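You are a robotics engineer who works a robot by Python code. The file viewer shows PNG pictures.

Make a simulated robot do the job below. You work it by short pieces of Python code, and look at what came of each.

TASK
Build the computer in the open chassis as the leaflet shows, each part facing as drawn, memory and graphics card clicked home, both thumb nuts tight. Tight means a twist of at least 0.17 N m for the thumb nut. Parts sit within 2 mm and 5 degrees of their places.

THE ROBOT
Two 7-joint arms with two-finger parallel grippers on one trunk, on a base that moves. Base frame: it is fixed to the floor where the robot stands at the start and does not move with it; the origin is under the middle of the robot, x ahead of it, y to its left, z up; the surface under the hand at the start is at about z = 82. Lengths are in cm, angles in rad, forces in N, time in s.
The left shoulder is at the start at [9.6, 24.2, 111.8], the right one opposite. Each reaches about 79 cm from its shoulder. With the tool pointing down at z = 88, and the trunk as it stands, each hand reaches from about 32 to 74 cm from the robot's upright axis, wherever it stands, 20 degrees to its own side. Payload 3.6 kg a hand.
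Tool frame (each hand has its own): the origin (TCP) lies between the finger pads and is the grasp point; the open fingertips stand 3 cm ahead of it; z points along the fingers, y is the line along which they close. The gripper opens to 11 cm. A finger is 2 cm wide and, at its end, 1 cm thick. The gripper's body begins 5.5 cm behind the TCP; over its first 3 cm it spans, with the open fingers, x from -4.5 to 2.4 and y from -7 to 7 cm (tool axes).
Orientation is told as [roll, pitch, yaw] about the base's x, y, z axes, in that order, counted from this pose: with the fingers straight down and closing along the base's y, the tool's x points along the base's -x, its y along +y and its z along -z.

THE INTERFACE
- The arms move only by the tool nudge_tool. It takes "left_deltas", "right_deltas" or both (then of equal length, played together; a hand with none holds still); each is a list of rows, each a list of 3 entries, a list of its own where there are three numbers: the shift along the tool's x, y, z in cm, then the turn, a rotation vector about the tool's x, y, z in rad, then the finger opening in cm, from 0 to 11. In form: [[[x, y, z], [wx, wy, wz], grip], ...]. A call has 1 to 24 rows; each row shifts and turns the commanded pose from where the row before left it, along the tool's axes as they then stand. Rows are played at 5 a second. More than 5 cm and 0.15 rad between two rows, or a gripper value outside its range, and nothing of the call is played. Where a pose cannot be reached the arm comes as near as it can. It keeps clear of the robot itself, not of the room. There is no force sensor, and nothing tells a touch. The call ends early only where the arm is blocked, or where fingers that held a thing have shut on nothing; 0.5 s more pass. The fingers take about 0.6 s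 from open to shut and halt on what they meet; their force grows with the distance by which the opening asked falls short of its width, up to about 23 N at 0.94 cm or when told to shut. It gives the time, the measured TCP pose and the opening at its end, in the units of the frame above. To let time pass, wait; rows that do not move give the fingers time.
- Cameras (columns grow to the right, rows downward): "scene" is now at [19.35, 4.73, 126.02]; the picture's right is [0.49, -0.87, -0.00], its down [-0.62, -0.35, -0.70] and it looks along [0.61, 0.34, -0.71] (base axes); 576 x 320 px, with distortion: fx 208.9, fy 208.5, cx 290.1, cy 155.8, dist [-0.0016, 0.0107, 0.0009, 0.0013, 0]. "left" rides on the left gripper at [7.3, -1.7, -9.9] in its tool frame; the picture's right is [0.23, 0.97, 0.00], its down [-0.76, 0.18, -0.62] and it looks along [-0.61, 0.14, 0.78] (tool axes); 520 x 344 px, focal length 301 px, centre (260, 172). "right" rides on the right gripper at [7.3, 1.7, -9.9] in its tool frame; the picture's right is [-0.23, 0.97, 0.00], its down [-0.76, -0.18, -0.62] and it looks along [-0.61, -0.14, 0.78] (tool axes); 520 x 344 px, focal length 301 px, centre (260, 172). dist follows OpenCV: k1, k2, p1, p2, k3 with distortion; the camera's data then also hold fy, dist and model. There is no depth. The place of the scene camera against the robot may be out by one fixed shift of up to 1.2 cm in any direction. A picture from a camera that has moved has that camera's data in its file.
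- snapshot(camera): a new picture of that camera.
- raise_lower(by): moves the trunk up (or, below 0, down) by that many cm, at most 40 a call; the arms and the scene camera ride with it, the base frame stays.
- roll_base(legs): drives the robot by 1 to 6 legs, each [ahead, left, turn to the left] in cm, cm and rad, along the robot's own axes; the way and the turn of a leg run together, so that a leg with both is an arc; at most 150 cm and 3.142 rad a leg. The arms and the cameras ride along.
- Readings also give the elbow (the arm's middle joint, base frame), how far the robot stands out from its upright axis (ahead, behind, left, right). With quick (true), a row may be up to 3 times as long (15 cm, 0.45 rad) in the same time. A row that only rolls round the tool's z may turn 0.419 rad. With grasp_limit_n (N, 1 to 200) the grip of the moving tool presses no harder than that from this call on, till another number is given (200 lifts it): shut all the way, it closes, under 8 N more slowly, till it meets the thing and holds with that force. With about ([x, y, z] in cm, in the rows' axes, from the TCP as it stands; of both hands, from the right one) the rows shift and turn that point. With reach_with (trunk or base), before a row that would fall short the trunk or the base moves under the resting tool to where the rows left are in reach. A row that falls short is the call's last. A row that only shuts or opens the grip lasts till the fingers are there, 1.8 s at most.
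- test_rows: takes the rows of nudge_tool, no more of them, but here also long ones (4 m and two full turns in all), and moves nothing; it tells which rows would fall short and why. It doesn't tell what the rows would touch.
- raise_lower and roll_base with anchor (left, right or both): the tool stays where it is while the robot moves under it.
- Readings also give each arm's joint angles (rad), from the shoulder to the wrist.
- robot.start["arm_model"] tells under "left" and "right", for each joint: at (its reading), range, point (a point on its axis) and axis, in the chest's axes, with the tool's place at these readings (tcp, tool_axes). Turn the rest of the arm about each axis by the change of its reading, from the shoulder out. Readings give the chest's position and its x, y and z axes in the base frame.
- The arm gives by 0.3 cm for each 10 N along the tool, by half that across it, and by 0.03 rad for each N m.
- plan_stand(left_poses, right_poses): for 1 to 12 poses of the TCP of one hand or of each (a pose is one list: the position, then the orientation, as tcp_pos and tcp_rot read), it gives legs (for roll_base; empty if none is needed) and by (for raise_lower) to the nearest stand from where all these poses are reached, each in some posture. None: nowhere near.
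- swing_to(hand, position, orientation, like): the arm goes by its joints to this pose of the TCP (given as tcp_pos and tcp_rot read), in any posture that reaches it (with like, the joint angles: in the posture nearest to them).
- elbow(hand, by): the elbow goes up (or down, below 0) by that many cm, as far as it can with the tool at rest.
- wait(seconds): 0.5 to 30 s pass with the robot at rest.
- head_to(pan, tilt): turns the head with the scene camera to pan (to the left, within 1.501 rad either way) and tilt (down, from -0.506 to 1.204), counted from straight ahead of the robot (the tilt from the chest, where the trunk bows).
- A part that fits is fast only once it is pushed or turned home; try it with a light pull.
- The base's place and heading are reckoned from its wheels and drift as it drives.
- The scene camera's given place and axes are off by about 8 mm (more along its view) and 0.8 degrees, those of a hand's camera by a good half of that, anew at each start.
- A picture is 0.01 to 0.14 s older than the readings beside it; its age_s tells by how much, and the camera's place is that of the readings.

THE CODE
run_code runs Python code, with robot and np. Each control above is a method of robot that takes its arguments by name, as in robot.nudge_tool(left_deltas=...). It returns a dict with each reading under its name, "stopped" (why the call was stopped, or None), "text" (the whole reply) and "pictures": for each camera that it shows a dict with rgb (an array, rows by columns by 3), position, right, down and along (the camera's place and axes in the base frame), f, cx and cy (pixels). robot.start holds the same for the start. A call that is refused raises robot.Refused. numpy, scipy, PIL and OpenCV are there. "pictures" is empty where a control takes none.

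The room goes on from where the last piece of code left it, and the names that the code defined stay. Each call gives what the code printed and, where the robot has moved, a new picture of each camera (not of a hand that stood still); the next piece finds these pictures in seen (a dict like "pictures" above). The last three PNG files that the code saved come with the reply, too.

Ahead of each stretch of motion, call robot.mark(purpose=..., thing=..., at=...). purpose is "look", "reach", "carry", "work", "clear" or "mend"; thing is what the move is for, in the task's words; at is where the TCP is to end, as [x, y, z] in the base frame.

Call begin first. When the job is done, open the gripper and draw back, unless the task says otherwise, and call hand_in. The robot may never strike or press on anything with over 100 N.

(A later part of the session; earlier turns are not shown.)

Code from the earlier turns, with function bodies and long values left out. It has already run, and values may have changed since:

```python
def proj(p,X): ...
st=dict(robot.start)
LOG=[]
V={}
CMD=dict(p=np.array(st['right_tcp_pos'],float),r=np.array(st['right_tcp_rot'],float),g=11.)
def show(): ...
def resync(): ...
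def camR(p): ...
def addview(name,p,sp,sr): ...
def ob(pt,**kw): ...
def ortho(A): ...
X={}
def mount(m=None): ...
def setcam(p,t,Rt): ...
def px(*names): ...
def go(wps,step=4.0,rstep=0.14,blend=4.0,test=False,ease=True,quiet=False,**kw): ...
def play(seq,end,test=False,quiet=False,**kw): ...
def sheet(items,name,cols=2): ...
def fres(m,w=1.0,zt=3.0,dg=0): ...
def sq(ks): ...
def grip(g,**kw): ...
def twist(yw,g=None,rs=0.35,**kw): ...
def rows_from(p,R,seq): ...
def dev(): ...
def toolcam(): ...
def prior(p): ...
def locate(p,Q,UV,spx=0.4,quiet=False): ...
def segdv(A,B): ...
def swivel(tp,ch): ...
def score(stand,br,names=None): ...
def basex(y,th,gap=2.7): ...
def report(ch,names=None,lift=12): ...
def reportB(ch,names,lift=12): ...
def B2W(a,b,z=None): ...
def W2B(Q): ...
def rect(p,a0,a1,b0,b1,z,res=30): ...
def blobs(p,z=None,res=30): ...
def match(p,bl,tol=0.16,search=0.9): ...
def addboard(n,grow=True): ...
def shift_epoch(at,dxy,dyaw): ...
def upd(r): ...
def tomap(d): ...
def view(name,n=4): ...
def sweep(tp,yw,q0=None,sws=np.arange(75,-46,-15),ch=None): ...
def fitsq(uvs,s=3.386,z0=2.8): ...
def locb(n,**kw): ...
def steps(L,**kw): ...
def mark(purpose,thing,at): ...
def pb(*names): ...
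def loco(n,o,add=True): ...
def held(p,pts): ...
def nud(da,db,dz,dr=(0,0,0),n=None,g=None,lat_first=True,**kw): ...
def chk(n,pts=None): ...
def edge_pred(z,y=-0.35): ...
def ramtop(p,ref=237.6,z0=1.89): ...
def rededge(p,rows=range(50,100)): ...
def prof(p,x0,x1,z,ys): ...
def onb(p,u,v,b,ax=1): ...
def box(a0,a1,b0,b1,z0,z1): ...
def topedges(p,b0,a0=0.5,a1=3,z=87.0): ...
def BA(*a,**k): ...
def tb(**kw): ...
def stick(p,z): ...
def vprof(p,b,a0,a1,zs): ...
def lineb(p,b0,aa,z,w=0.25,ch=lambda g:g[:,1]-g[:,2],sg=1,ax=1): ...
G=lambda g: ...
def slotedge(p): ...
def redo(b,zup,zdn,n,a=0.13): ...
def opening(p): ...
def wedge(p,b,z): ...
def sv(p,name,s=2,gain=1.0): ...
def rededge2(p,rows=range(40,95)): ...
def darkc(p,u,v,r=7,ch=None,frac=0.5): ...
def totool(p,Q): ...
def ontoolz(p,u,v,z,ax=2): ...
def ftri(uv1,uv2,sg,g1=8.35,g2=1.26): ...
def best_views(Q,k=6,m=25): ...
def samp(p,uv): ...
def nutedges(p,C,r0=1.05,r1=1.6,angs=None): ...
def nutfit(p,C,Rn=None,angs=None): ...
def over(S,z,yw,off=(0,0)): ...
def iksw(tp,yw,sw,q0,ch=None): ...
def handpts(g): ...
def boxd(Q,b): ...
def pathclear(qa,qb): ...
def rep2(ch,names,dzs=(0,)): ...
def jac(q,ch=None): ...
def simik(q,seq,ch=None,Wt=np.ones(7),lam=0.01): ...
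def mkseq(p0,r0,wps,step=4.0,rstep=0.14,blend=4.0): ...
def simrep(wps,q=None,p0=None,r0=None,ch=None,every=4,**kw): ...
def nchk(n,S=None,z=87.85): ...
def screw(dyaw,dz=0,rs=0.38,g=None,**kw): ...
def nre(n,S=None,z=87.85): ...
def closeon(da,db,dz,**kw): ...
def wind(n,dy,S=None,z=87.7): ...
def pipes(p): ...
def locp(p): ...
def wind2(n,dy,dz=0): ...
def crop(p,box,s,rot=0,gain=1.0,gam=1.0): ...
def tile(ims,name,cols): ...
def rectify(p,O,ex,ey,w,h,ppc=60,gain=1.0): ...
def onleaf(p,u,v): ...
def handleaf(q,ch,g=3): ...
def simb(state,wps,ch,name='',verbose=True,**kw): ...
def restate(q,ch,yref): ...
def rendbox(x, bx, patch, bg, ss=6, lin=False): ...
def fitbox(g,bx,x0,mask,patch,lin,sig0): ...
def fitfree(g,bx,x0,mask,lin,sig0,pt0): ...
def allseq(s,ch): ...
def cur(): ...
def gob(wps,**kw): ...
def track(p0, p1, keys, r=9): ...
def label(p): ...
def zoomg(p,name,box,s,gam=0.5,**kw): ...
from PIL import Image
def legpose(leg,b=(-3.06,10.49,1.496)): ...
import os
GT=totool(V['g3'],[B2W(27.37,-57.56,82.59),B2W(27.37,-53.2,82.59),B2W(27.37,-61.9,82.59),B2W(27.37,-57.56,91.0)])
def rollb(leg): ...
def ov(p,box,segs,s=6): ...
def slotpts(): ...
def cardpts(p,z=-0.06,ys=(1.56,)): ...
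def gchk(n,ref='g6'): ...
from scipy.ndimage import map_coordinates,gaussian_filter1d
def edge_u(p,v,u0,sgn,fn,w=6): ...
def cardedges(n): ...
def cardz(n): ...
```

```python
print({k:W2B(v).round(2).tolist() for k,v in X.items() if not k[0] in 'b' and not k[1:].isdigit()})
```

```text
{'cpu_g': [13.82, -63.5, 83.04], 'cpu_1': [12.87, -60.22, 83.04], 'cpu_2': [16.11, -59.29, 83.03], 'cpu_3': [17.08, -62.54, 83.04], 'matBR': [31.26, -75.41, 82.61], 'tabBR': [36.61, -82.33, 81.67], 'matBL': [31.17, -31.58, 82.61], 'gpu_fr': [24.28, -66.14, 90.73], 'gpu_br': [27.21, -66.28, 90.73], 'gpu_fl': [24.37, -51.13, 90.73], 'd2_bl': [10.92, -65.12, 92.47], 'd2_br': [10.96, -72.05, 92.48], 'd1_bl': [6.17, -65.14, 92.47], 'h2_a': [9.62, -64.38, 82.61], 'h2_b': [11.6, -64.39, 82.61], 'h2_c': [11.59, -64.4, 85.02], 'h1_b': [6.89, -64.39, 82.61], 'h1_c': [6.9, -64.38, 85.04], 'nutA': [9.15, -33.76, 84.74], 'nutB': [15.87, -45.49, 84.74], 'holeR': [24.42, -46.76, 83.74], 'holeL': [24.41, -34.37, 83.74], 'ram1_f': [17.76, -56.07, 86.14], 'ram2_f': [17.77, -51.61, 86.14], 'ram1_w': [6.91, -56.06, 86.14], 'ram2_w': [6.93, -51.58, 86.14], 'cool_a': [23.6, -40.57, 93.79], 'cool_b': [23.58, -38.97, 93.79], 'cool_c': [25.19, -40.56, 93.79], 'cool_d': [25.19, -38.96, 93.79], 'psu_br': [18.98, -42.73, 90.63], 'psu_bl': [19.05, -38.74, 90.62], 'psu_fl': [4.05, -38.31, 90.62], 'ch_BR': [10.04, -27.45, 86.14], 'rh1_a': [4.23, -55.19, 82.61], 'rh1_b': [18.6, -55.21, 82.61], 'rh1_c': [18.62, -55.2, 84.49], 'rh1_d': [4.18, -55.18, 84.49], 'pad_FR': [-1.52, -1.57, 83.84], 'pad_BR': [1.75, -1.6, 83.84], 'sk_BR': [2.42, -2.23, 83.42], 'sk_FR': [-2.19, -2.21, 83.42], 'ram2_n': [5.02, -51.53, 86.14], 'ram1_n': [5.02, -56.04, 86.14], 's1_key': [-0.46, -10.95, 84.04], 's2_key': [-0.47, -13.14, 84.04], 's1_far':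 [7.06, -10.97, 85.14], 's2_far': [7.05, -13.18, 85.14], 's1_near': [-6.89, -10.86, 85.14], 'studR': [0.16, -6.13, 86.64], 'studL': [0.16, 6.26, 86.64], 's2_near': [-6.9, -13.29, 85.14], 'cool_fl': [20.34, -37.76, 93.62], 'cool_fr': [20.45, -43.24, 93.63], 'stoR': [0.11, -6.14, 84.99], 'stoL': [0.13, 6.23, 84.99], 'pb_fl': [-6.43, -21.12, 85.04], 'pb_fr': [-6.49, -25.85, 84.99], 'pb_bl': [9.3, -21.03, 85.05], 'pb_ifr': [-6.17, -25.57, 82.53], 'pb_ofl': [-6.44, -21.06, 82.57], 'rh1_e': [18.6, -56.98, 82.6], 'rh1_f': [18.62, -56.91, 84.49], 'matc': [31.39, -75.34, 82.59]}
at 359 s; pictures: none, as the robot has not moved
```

```python
Q=B2W(-9.89,1.57,84.0)
for d,n,u,v in best_views(Q,60):
    if n[0]!='g':print(n,round(d,1),round(u),round(v),(W2B(V[n]['position'])-W2B(Q)).round(1))
```

```text
v15 17.7 482 115 [ 8.6 -9.  12.7]
v14 18.2 473 109 [ 8.5 -9.  13.3]
n13 21.8 485 96 [  5.6 -13.7  16.1]
n14 21.9 486 97 [  5.6 -13.8  16.1]
n17 22.1 483 111 [  6.  -14.2  15.9]
n18 22.1 481 112 [  5.9 -14.2  15.9]
m15 22.3 426 154 [15.6 -0.5 16. ]
n22 22.3 476 118 [  6.3 -14.3  16. ]
n21 22.3 476 119 [  6.3 -14.3  16. ]
n26 22.4 475 118 [  6.2 -14.3  16.1]
n25 22.4 475 118 [  6.2 -14.3  16.1]
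n7 22.4 475 117 [  6.2 -14.3  16.2]
n8 22.4 475 116 [  6.2 -14.3  16.1]
n6 22.7 471 114 [  6.2 -14.3  16.6]
v12 22.8 420 68 [ 8.3 -9.2 19.2]
n12 22.9 477 93 [  5.7 -14.1  17.2]
n5 23.0 466 111 [  6.1 -14.3  17. ]
v13 23.5 412 96 [ 9.7 -9.5 19.2]
n4 23.5 462 106 [  6.2 -14.3  17.6]
n16 24.3 405 194 [ 10.  -15.4  16. ]
n28 24.4 398 200 [ 10.5 -15.2  16. ]
n20 24.6 391 207 [ 10.9 -15.3  15.9]
n24 24.7 383 209 [ 11.2 -15.2  16. ]
n29 24.7 158 215 [17.6 -6.9 16. ]
n30 24.7 158 216 [17.5 -7.1 16. ]
n27 24.8 164 220 [17.5 -7.4 16. ]
n23 24.8 165 220 [17.5 -7.4 16. ]
n19 24.8 165 221 [17.6 -7.4 15.9]
n15 24.9 165 218 [17.6 -7.5 16. ]
n10 25.0 165 218 [17.6 -7.5 16.1]
x2 26.2 161 244 [ 17.3 -12.4  15.4]
v22 26.9 142 248 [ 17.4 -14.   15.2]
x8 27.0 143 246 [ 17.3 -13.9  15.4]
x7 27.1 144 242 [ 17.1 -13.9  15.8]
v21 27.1 144 244 [ 17.4 -13.9  15.6]
x10 27.2 146 244 [ 17.3 -13.9  15.8]
x6 27.2 144 240 [ 17.2 -14.   15.9]
v59 27.3 143 244 [ 17.3 -14.   15.7]
v53 27.3 145 243 [ 17.3 -14.1  15.8]
v52 27.4 146 241 [ 17.3 -14.1  16. ]
x5 27.6 146 235 [ 17.2 -14.   16.5]
v48 27.9 152 231 [ 17.4 -13.6  17.1]
c7 28.0 273 175 [17.4 -2.9 21.7]
c8 28.0 271 175 [17.5 -3.1 21.7]
x12 28.0 133 243 [ 17.2 -15.1  16.2]
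x13 28.0 133 243 [ 17.2 -15.1  16.2]
x14 28.1 133 242 [ 17.3 -15.1  16.2]
x4 28.2 147 229 [ 17.3 -14.1  17.3]
x3 28.2 147 229 [ 17.3 -14.1  17.3]
v20 28.2 150 227 [ 17.4 -14.   17.3]
x11 28.3 135 239 [ 17.3 -15.1  16.5]
at 359 s; pictures: none, as the robot has not moved
```

```python
def around(n,Q,w,h,s,gam=1.0):
    p=V[n];u,v=proj(p,[Q])[0];H,Wd=p['rgb'].shape[:2];x0=int(np.clip(u-w/2,0,Wd-w));y0=int(np.clip(v-h/2,0,H-h))
    im=ov(p,(x0,y0,x0+w,y0+h),[],s);return (255*(im/255.)**gam).astype(np.uint8)
Image.fromarray(np.hstack([around('g5',B2W(-9.89,0.5,84.1),50,110,9,1.5),around('v14',B2W(-9.89,3.5,84.1),90,110,9,1.5)])).save('a.png')
for Q in (B2W(1,-10.95,84.1),B2W(1,-13.14,84.1)):
  print([(n,(W2B(V[n]['position'])-W2B(Q)).round(1).tolist()) for d,n,u,v in best_views(Q,200) if abs((W2B(V[n]['position'])-W2B(Q))[1])<1.2])
print([(n,(W2B(V[n]['position'])-[27.4,-57.5,82.9]).round(1).tolist()) for d,n,u,v in best_views(B2W(27.4,-57.5,82.9),40,m=5)])
```

```text
[('x0', [6.4, 0.2, 13.4]), ('v49', [6.4, -1.0, 14.6]), ('x1', [6.5, 0.2, 15.0]), ('n32', [5.2, 0.3, 15.7]), ('x2', [6.4, 0.2, 15.3]), ('n31', [5.2, 0.3, 15.8]), ('n13', [-5.3, -1.2, 16.0]), ('v48', [6.5, -1.1, 17.0])]
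[('w9', [6.3, 0.8, 14.0]), ('v25', [6.5, 0.7, 14.0]), ('w5', [6.4, 0.7, 14.4]), ('w4', [6.4, 0.7, 14.4]), ('v58', [6.4, 0.8, 14.4]), ('w3', [6.4, 0.8, 14.4]), ('w2', [6.4, 0.8, 14.5]), ('v63', [6.4, 0.7, 14.5]), ('v61', [6.4, 0.7, 14.5]), ('v62', [6.4, 0.8, 14.5]), ('v60', [6.4, 0.7, 14.5]), ('w6', [6.4, 0.7, 14.5]), ('w1', [6.4, 0.8, 14.5]), ('w0', [6.4, 0.8, 14.5]), ('v24', [6.6, 0.8, 14.5]), ('v65', [6.4, 0.8, 14.5]), ('w8', [6.4, 0.8, 14.5]), ('v26', [6.6, 0.8, 14.5]), ('v49', [6.4, 1.2, 14.6]), ('v23', [6.4, 0.8, 14.7]), ('v50', [6.4, 0.7, 14.7]), ('v55', [6.4, 0.8, 14.8]), ('v57', [6.4, 0.7, 14.8]), ('v64', [6.4, 0.8, 14.8]), ('v56', [6.5, 0.8, 14.9]), ('v51', [6.5, 0.7, 15.0]), ('v54', [6.4, 0.7, 15.1]), ('x9', [6.4, 0.8, 15.1]), ('v22', [6.5, 0.7, 15.1]), ('x8', [6.4, 0.8, 15.3]), ('v21', [6.5, 0.8, 15.5]), ('v59', [6.4, 0.7, 15.6]), ('x7', [6.2, 0.8, 15.7]), ('v53', [6.4, 0.7, 15.7]), ('x10', [6.4, 0.9, 15.7]), ('x6', [6.3, 0.8, 15.8]), ('v52', [6.4, 0.6, 15.9]), ('x13', [6.3, -0.4, 16.1]), ('x14', [6.4, -0.4, 16.1]), ('x12', [6.3, -0.4, 16.1]), ('x5', [6.3, 0.7, 16.4]), ('x11', [6.4, -0.4, 16.4]), ('v48', [6.5, 1.1, 17.0]), ('x4', [6.4, 0.6, 17.2]), ('x3', [6.4, 0.6, 17.2]), ('v20', [6.5, 0.7, 17.2]), ('v47', [8.3, 0.9, 18.6]), ('v46', [15.2, 0.8, 24.5]), ('c1', [23.2, 0.4, 23.7])]
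[('g3', [-0.2, 7.3, 17.8]), ('g2', [0.0, 7.3, 17.8]), ('v5', [-13.0, 3.6, 16.4]), ('g1', [4.3, 8.2, 23.5]), ('v4', [-14.8, 10.3, 30.8]), ('g4', [-5.1, 19.7, 30.7]), ('v3', [-28.9, 12.3, 41.4]), ('v2', [-29.9, 23.0, 42.9]), ('R1', [-45.1, -6.2, 55.2]), ('v1', [-46.8, 51.6, 34.9])]
at 359 s; pictures: a.png
```

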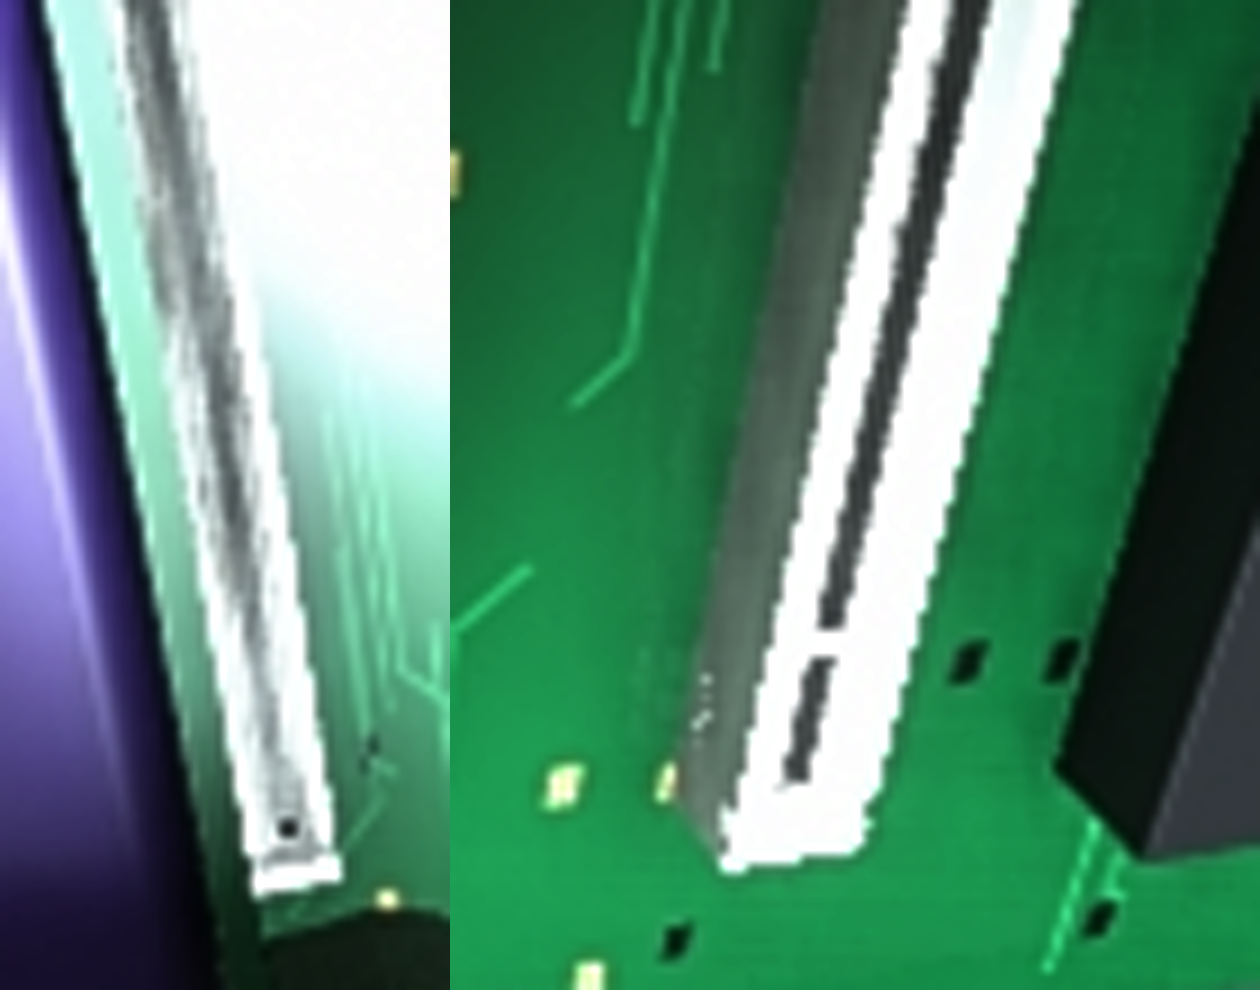

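```python
mark('work','graphics card',B2W(-11.45,1.6,92.4))
nud(0.06,0,0.9,dr=(0,-0.003,0.004),n=3,grasp_limit_n=200);gchk('g14','g13');cardz('g14')
for n,(u,v),z in(('g6',(160+125/8,56/8),0.25),('g11',(160+119/8,65/8),0.16),('g13',(160+144/8,42/8),0.67)):print(n,ontoolz(V[n],u-.5,v-.5,z))
```

```text
t 360.2 stop None pos [29.98, 62.84, 93.92] rot [-0.003, 0.004, -1.4109] g 3.26 | cmd [30.352 62.946 93.9  ] [ 0.    -0.003 -1.41 ] 
   q [-0.805, 2.367, 0.326, 2.018, -1.607, 0.848, 0.401] elb [41.85, 46.75, 134.27] {'upper': 27.3, 'fore': 32.6, 'hand': 36.3, 'cam': 43.8} [[2.618, -3.316]]
located [30.016 62.838 93.942] [-0.002  0.003 -1.41 ] shift [ 0.001 -0.036 -0.026] rms 0.16 n 15
T [-11.439   1.576  93.942] cmd [-11.09   1.63  93.9 ] lag 0.04
[[-9.933  1.558 85.589]
 [-9.929  5.918 85.579]
 [-9.936 -2.782 85.599]]
g14 slip [0.42 0.48] yR [1.42  1.441] tab z 85.13
g6 [ 6.3   -1.375  0.25 ]
g11 [ 6.288 -1.382  0.16 ]
g13 [ 6.28  -1.405  0.67 ]
at 360 s; pictures: scene, right, a.png, b.png
```

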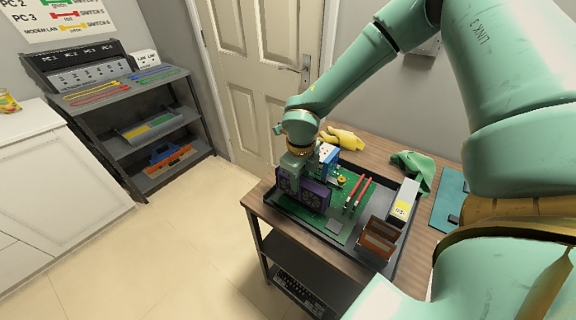

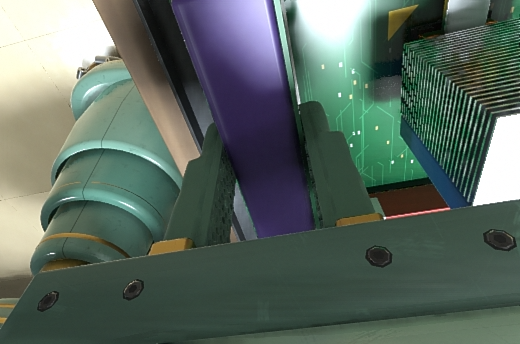

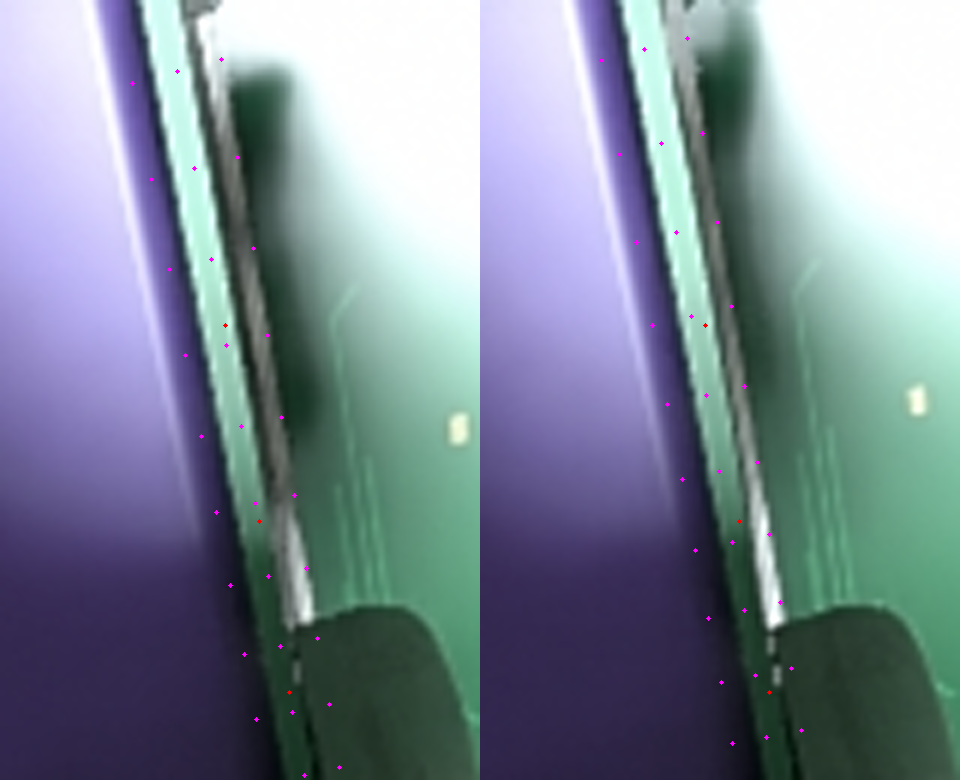

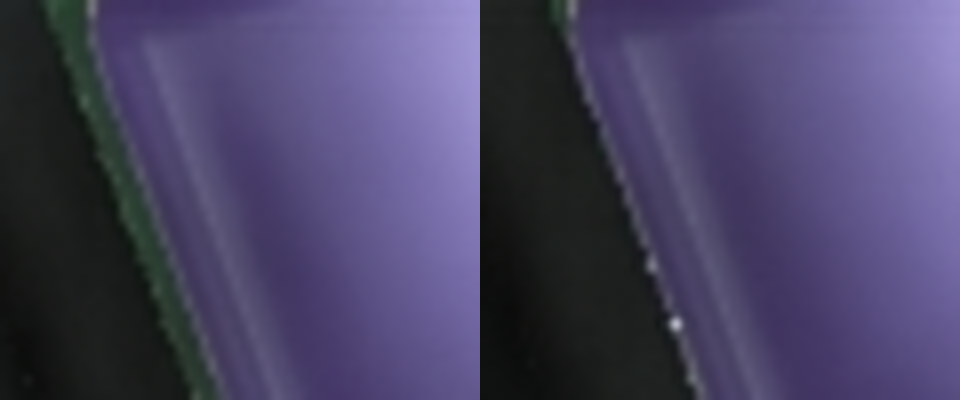

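```python
nud(-0.06,0,-1.2,n=4);gchk('g15','g14');cardz('g15')
```

```text
t 361.4 stop None pos [30.11, 62.76, 92.75] rot [-0.003, 0.002, -1.4109] g 3.26 | cmd [30.292 62.937 92.7  ] [ 0.    -0.003 -1.41 ] 
   q [-0.843, 2.374, 0.33, 2.004, -1.623, 0.82, 0.426] elb [41.96, 47.25, 133.27] {'upper': 27.2, 'fore': 32.4, 'hand': 36.3, 'cam': 43.8} [[2.618, -3.316]]
located [30.017 62.872 92.813] [-0.001  0.003 -1.41 ] shift [-0.126  0.058  0.108] rms 0.37 n 16
T [-11.432   1.609  92.813] cmd [-11.15   1.63  92.7 ] lag 0.11
[[-9.919  1.59  84.462]
 [-9.917  5.95  84.451]
 [-9.92  -2.75  84.473]]
g15 slip [0.41 0.42] yR [1.42  1.442] tab z 84.04
at 361 s; pictures: scene, right, a.png, b.png
```

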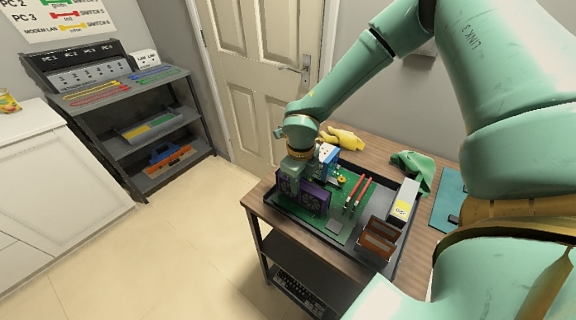

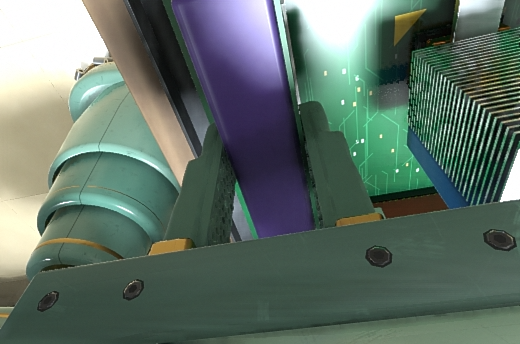

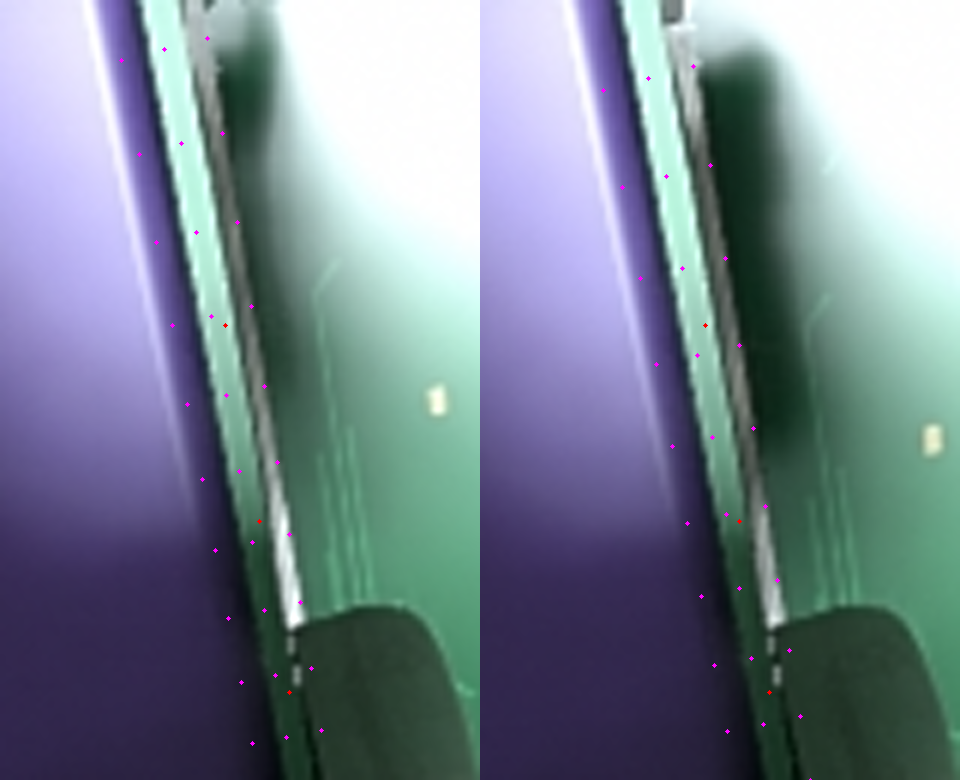

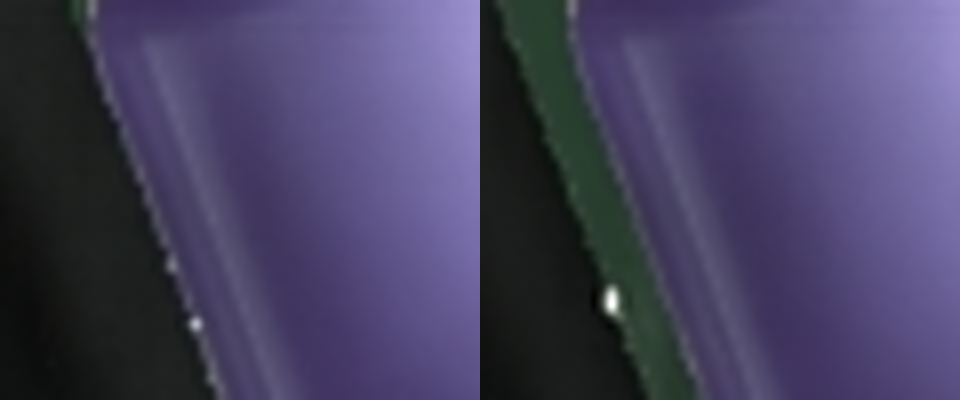

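```python
for i,n in enumerate(('g16','g17','g18')):
    nud(0.01,0,-0.2,n=1,quiet=True);p=locb(n);print('T',W2B(p['T']),'enc',st['right_tcp_pos'][2],'lag %.2f'%(p['T'][2]-CMD['p'][2]),held(p,GT)[0]);cardz(n)
```

```text
located [30.019 62.912 92.586] [-0.     0.003 -1.411] shift [-0.124  0.018 -0.041] rms 0.11 n 14
T [-11.424   1.648  92.586] enc 92.69 lag 0.09 [-9.904  1.62  84.236]
g16 slip [0.41 0.42] yR [1.42  1.442] tab z 83.81
located [30.068 62.884 92.561] [-0.005  0.004 -1.411] shift [-0.124  0.017 -0.004] rms 0.11 n 15
T [-11.379   1.613  92.561] enc 92.66 lag 0.26 [-9.9    1.594 84.204]
g17 slip [0.41 0.41] yR [1.421 1.442] tab z 83.78
located [30.022 62.835 92.479] [ 0.002  0.008 -1.413] shift [-0.196 -0.003  0.042] rms 0.33 n 17
T [-11.433   1.572  92.479] enc 92.52 lag 0.38 [-9.893  1.584 84.133]
g18 slip [0.42 0.41] yR [1.419 1.443] tab z 83.73
at 363 s; pictures: scene, right
```

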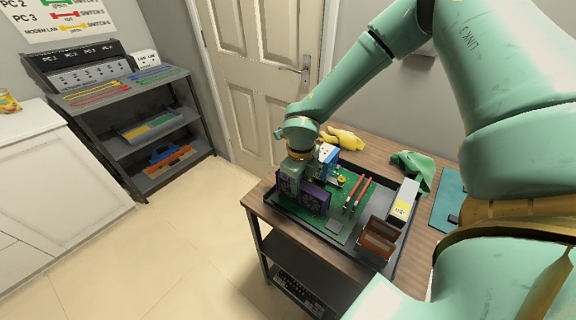

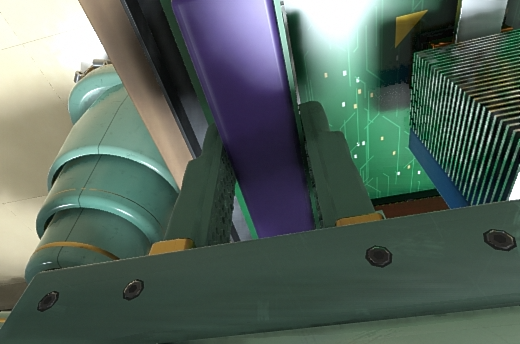

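```python
for i,n in enumerate(('g19','g20','g21')):
    nud(0,0,-0.25,n=1,quiet=True);p=locb(n);print('T',W2B(p['T']),'enc',st['right_tcp_pos'][2],'lag %.2f'%(p['T'][2]-CMD['p'][2]),held(p,GT)[0]);cardz(n)
```

```text
located [30.015 62.858 92.412] [ 0.001  0.006 -1.412] shift [-0.053  0.014 -0.003] rms 0.11 n 15
T [-11.436   1.595  92.412] enc 92.32 lag 0.56 [-9.905  1.591 84.064]
g19 slip [0.42 0.41] yR [1.42  1.444] tab z 83.65
located [30.011 62.859 92.42 ] [ 0.001  0.006 -1.412] shift [-0.054  0.012  0.009] rms 0.1 n 15
T [-11.439   1.598  92.42 ] enc 92.32 lag 0.82 [-9.908  1.594 84.072]
g20 slip [0.41 0.41] yR [1.422 1.445] tab z 83.66
located [30.013 62.858 92.416] [ 0.001  0.006 -1.412] shift [-0.051  0.013  0.007] rms 0.1 n 16
T [-11.438   1.596  92.416] enc 92.32 lag 1.07 [-9.904  1.593 84.069]
g21 slip [0.41 0.41] yR [1.422 1.445] tab z 83.66
at 364 s; pictures: scene
```

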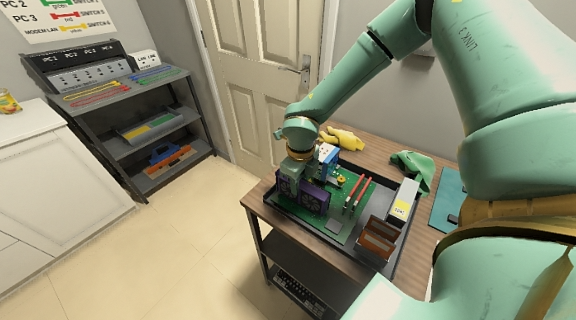

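```python
nud(-0.1,0,0.9,n=2,quiet=True);p=locb('g22');print(W2B(p['T']),W2B(CMD['p']));cardz('g22')
c=W2B(CMD['p']);steps([(B2W(c[0],c[1],c[2]+d),CMD['r'],0) for d in(0.03,0.1,0.25,0.45,0.65,0.85)],grasp_limit_n=5);gchk('g23','g22');cardz('g23')
```

```text
located [30.016 62.86  92.416] [ 0.001  0.006 -1.412] shift [-0.048  0.011  0.006] rms 0.09 n 16
[-11.435   1.597  92.416] [-11.22   1.63  92.25]
g22 slip [0.41 0.41] yR [1.421 1.443] tab z 83.65
t 366.0 stop None pos [30.07, 62.81, 93.01] rot [-0.0, 0.003, -1.4129] g 3.3 | cmd [30.223 62.926 93.1  ] [ 0.    -0.003 -1.41 ] 
   q [-0.833, 2.375, 0.325, 2.012, -1.627, 0.822, 0.435] elb [41.95, 47.23, 133.75] {'upper': 27.2, 'fore': 32.4, 'hand': 36.2, 'cam': 43.7} [[2.618, -3.316]]
located [30.04  62.817 93.03 ] [-0.     0.004 -1.412] shift [-0.053  0.018  0.013] rms 0.11 n 16
T [-11.418   1.551  93.03 ] cmd [-11.22   1.63  93.1 ] lag -0.07
[[-9.895  1.533 84.681]
 [-9.882  5.893 84.672]
 [-9.907 -2.807 84.689]]
g23 slip [1.   1.01] yR [1.422 1.446] tab z 83.67
at 366 s; pictures: scene, right, a.png, b.png
```

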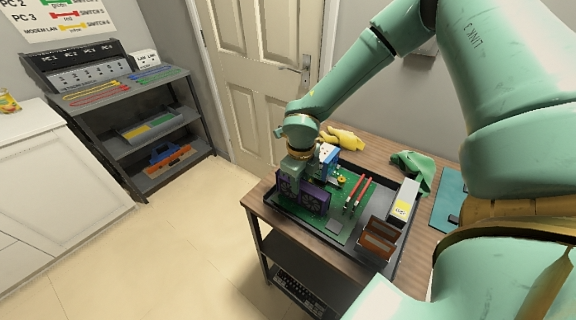

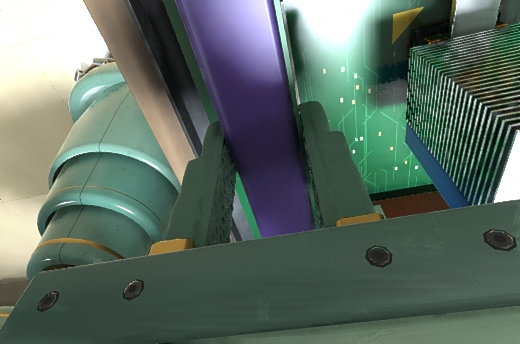

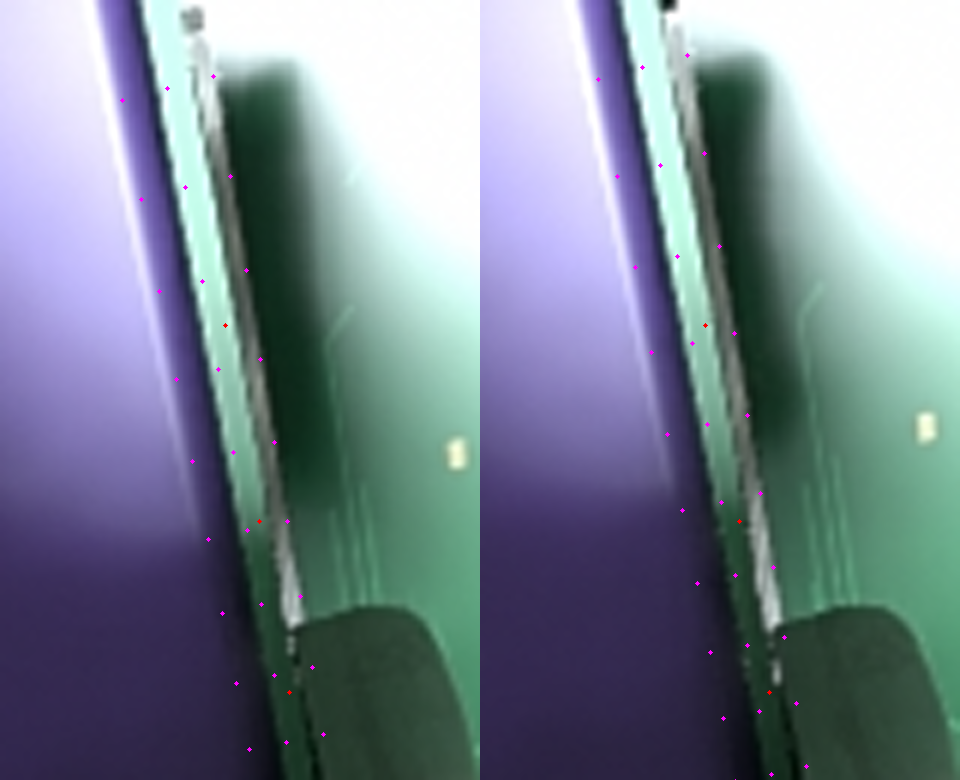

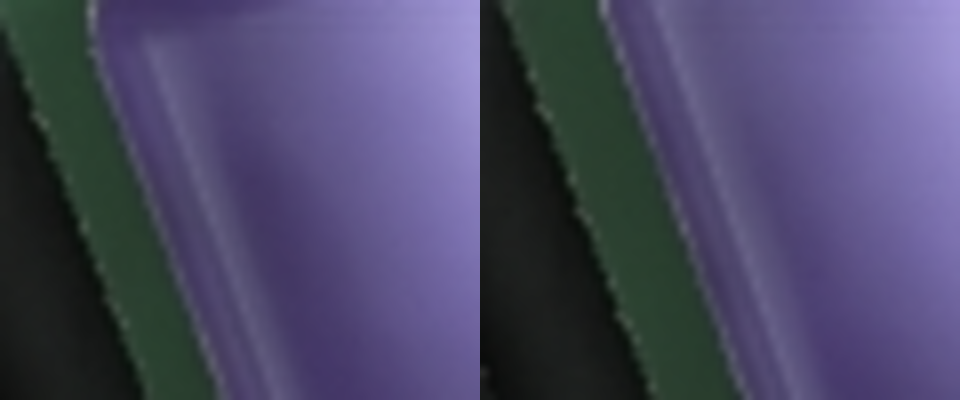

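```python
nud(0,0,0.45,n=3);gchk('g24','g23');cardz('g24')
```

```text
t 367.1 stop None pos [30.2, 62.81, 93.52] rot [0.0, 0.005, -1.4129] g 3.3 | cmd [30.223 62.926 93.55 ] [ 0.    -0.003 -1.41 ] 
   q [-0.817, 2.372, 0.323, 2.016, -1.618, 0.833, 0.422] elb [41.99, 46.89, 133.83] {'upper': 27.3, 'fore': 32.5, 'hand': 36.2, 'cam': 43.7} [[2.618, -3.316]]
located [30.029 62.823 93.5  ] [ 0.001  0.005 -1.412] shift [-0.132  0.003  0.022] rms 0.12 n 16
T [-11.428   1.559  93.5  ] cmd [-11.22   1.63  93.55] lag -0.05
[[-9.898  1.552 85.152]
 [-9.887  5.912 85.149]
 [-9.909 -2.788 85.155]]
g24 slip [0.93 1.5 ] yR [1.423 1.448] tab z 83.93
at 367 s; pictures: scene, right, a.png, b.png
```

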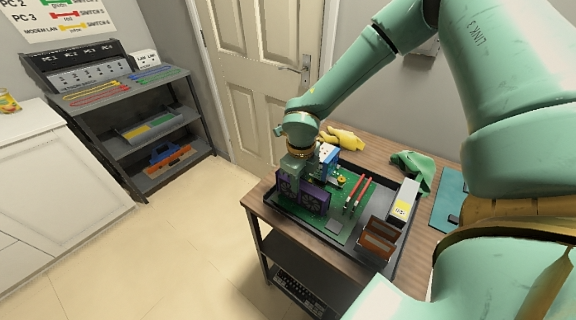

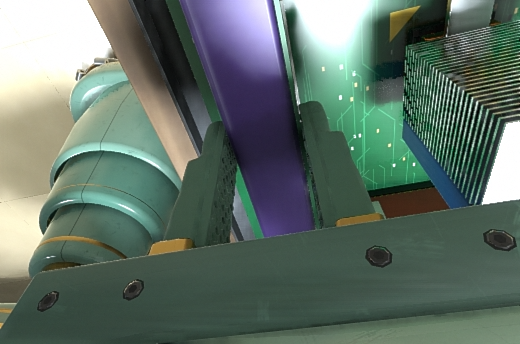

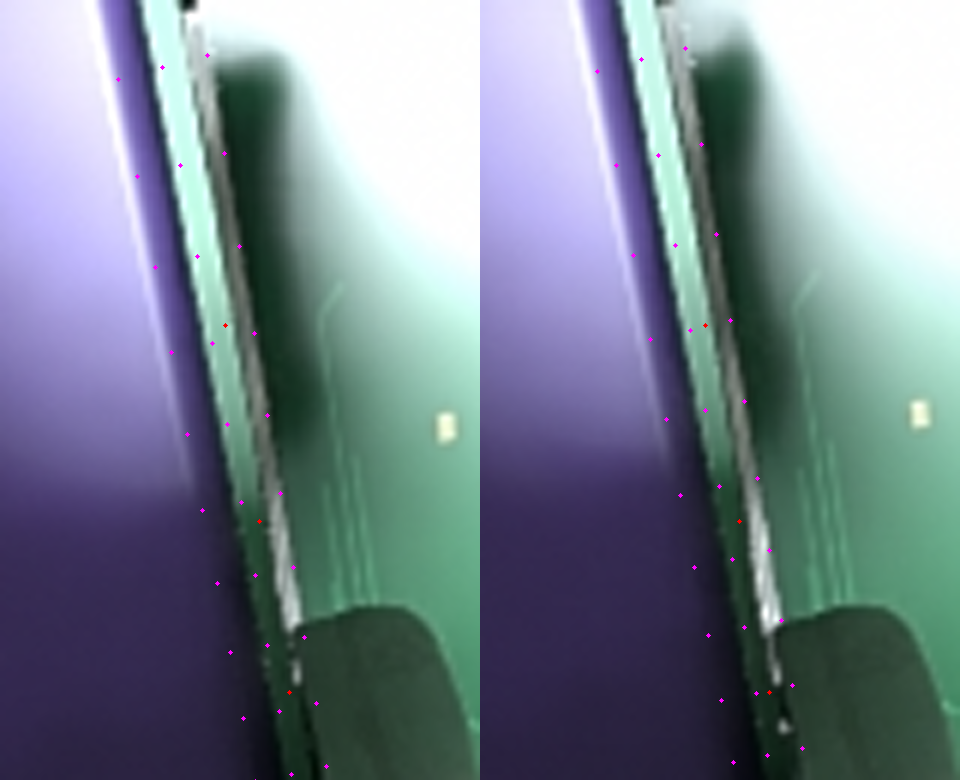

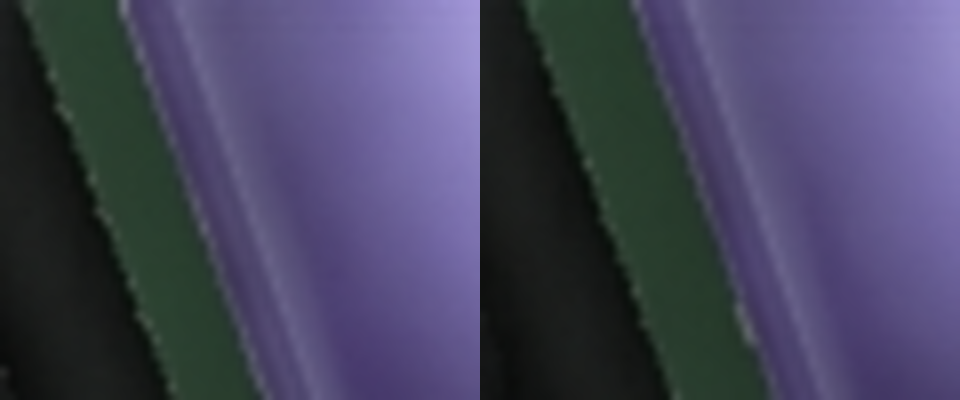

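```python
def cardedges(n):
    p=V[n];out=[]
    for (a,b,sg,w) in(((178,20),(212,110),1,10),((273,10),(294,105),-1,5)):
        vs=np.arange(a[1],b[1],3);us=[edge_u(p,v,a[0]+(b[0]-a[0])*(v-a[1])/(b[1]-a[1])+(3 if sg>0 else 0),sg,lambda I:I[...,2]-I[...,1],w) for v in vs]
        out.append(np.polyfit(vs,us,1))
    return out
for n in('g22','g23','g24'):cardz(n)
c=cardedges('g24');p=V['g24'];ys=np.array([[ontoolz(p,np.polyval(k,v),v,0.0)[1] for v in(20,105)] for k in c]);sl=10.0*(np.array([2.95,2.978])/(ys[1]-ys[0])-1)
assert sl.min()>1.4
mark('clear','graphics card',B2W(-11.2,1.6,108))
c=W2B(CMD['p'])
steps([(B2W(c[0],c[1],c[2]+d),CMD['r'],g) for d,g in((0,5),(0.05,5),(0.3,5.2),(1.2,5.5),(3,6),(6,6),(9.5,6),(12.5,6),(14.5,6))],grasp_limit_n=200)
p=locb('g25');sv(p,'a.png')
s=robot.snapshot(camera='scene')['pictures']['scene']
Image.fromarray(s['rgb'][100:300,220:460]).resize((1200,1000),Image.LANCZOS).save('b.png')
```

```text
g22 slip [0.41 0.41] yR [1.421 1.443] tab z 83.65
g23 slip [1.01 1.01] yR [1.422 1.446] tab z 83.66
g24 slip [1.5  1.51] yR [1.423 1.448] tab z 83.64
t 369.6 stop None pos [29.89, 62.85, 108.24] rot [0.0, 0.005, -1.4129] g 5.97 | cmd [ 30.223  62.926 108.05 ] [ 0.    -0.003 -1.41 ] 
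   q [-0.382, 2.349, 0.319, 2.059, -1.386, 1.203, 0.096] elb [42.0, 39.94, 141.01] {'upper': 28.7, 'fore': 36.0, 'hand': 37.3, 'cam': 45.7} [[2.967, -2.967]]
located [ 29.84   62.833 108.214] [-0.002  0.005 -1.412] shift [-0.095 -0.018 -0.016] rms 0.17 n 16
at 370 s; pictures: scene, right, a.png, b.png
```

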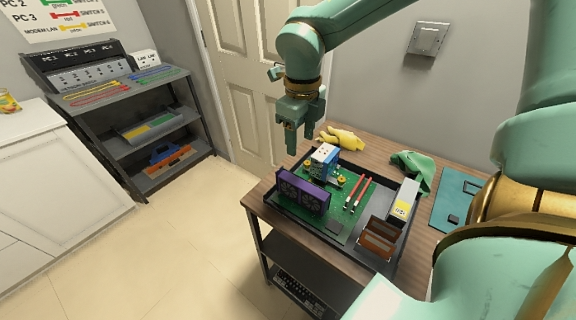

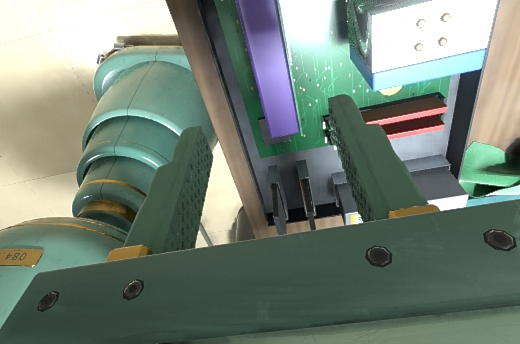

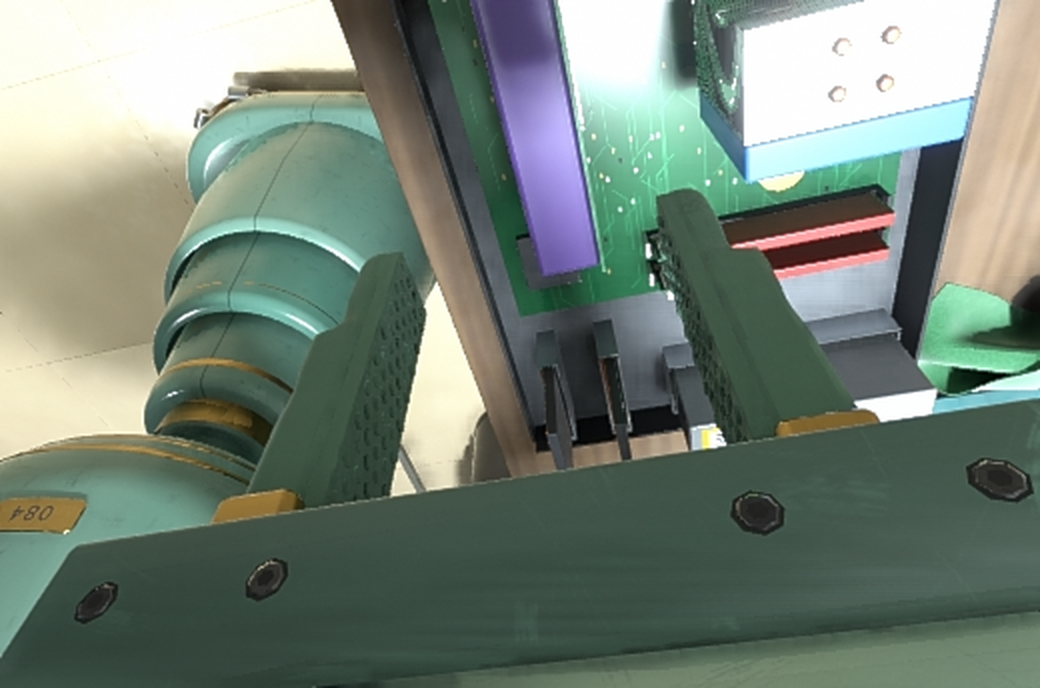

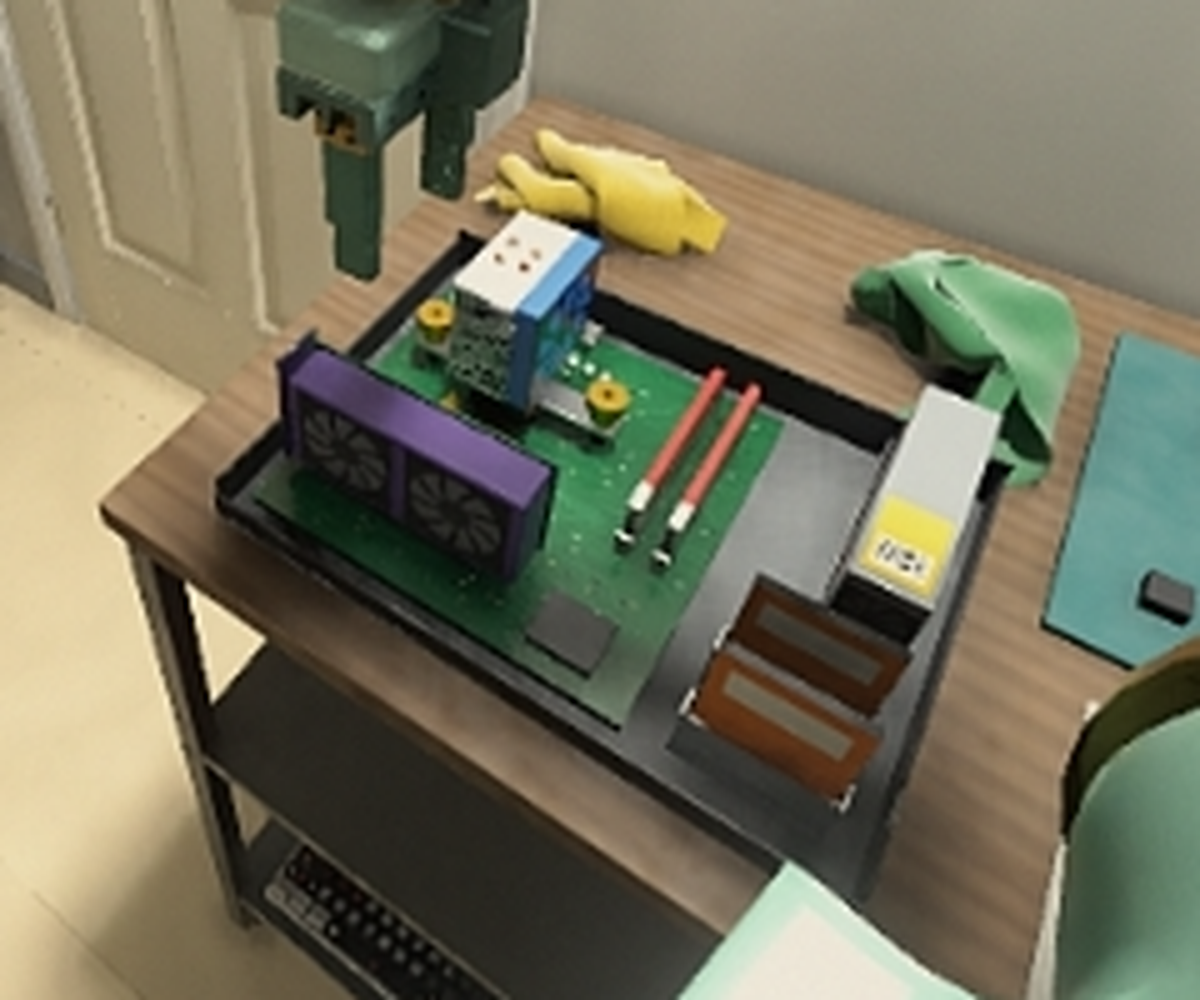

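```python
p=V['g25'];d=np.array([-9.89-27.37,1.57+57.56,1.06])
pts=[B2W(*(W2B(X[k])+d)) for k in('gpu_fr','gpu_br')]+[B2W(27.37+d[0],b+d[1],91.0+d[2]) for b in(-66.6,-63,-60,-57,-54)]
ram=[B2W(6.45,b,87.15) for b in(-10.95,-13.14)]+[B2W(2,b,87.15) for b in(-10.95,-13.14)]
Image.fromarray(ov(p,(230,0,460,160),[(pts,(255,0,0)),(ram,(0,0,255))],5)).save('a.png')
Ql=B2W(-9,-55,96)
bv=best_views(Ql,8,m=5);print([(n,round(x,1)) for x,n,u,v in bv])
sv(V['R1'],'b.png');print(sorted(os.listdir('pics'))[:30])
```

```text
[]
['000_left.json', '000_left.png', '000_right.json', '000_right.png', '000_scene.json', '000_scene.png', '001_left.json', '001_left.png', '001_right.json', '001_right.png', '001_scene.json', '001_scene.png', '002_scene.json', '002_scene.png', '003_scene.json', '003_scene.png', '004_scene.json', '004_scene.png', '005_scene.json', '005_scene.png', '006_scene.json', '006_scene.png', '007_scene.json', '007_scene.png', '008_right.json', '008_right.png', '009_right.json', '009_right.png', '010_right.json', '010_right.png']
at 370 s; pictures: a.png, b.png
```

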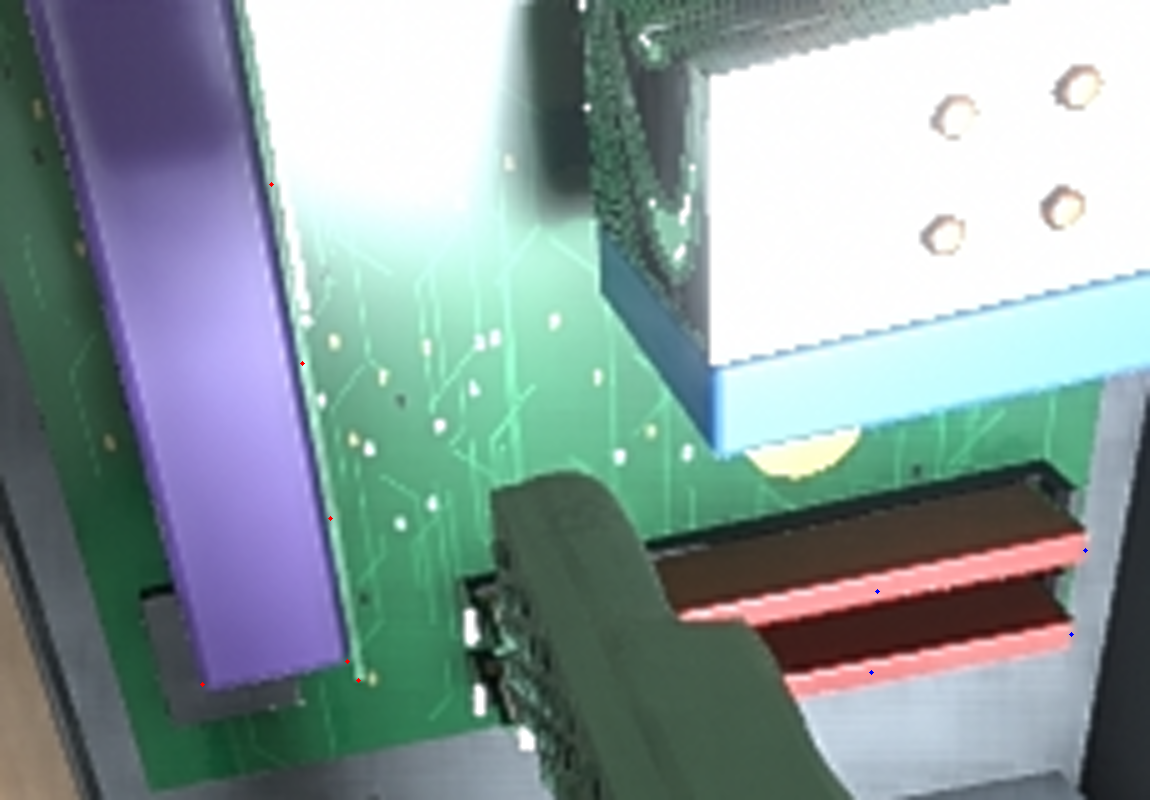

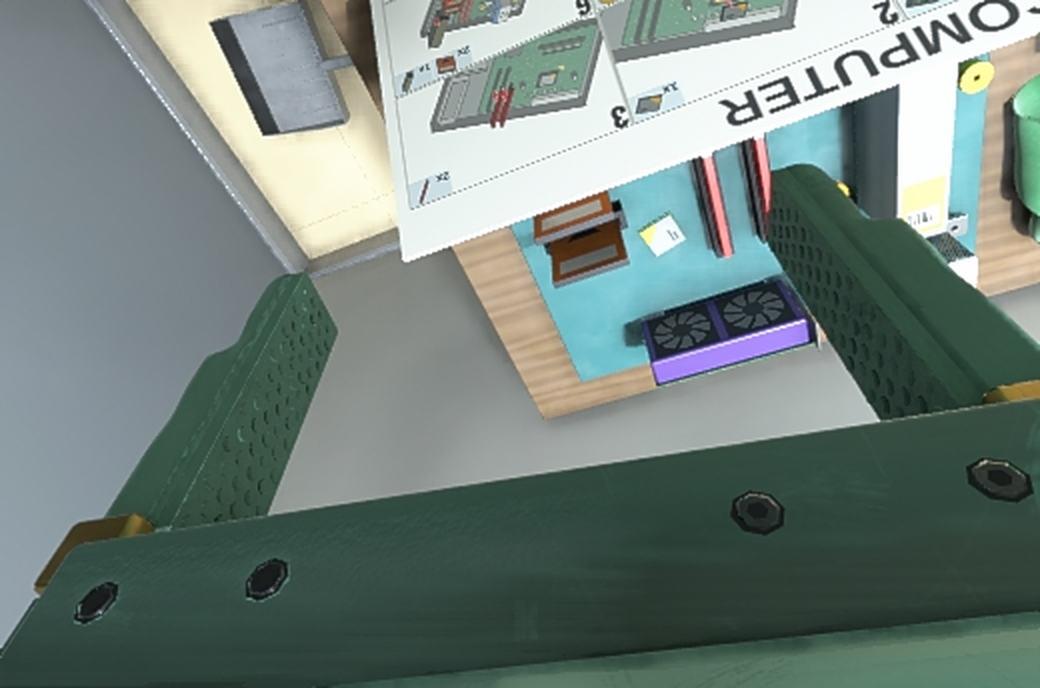

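```python
im=Image.open('pics/000_scene.png');im.resize((1440,800),Image.LANCZOS).save('a.png')
Image.open('pics/000_right.png').rotate(180).resize((1300,860),Image.LANCZOS).save('b.png')
Image.open('pics/002_scene.png').resize((1440,800),Image.LANCZOS).save('c.png')
```

```text
at 370 s; pictures: a.png, b.png, c.png
```

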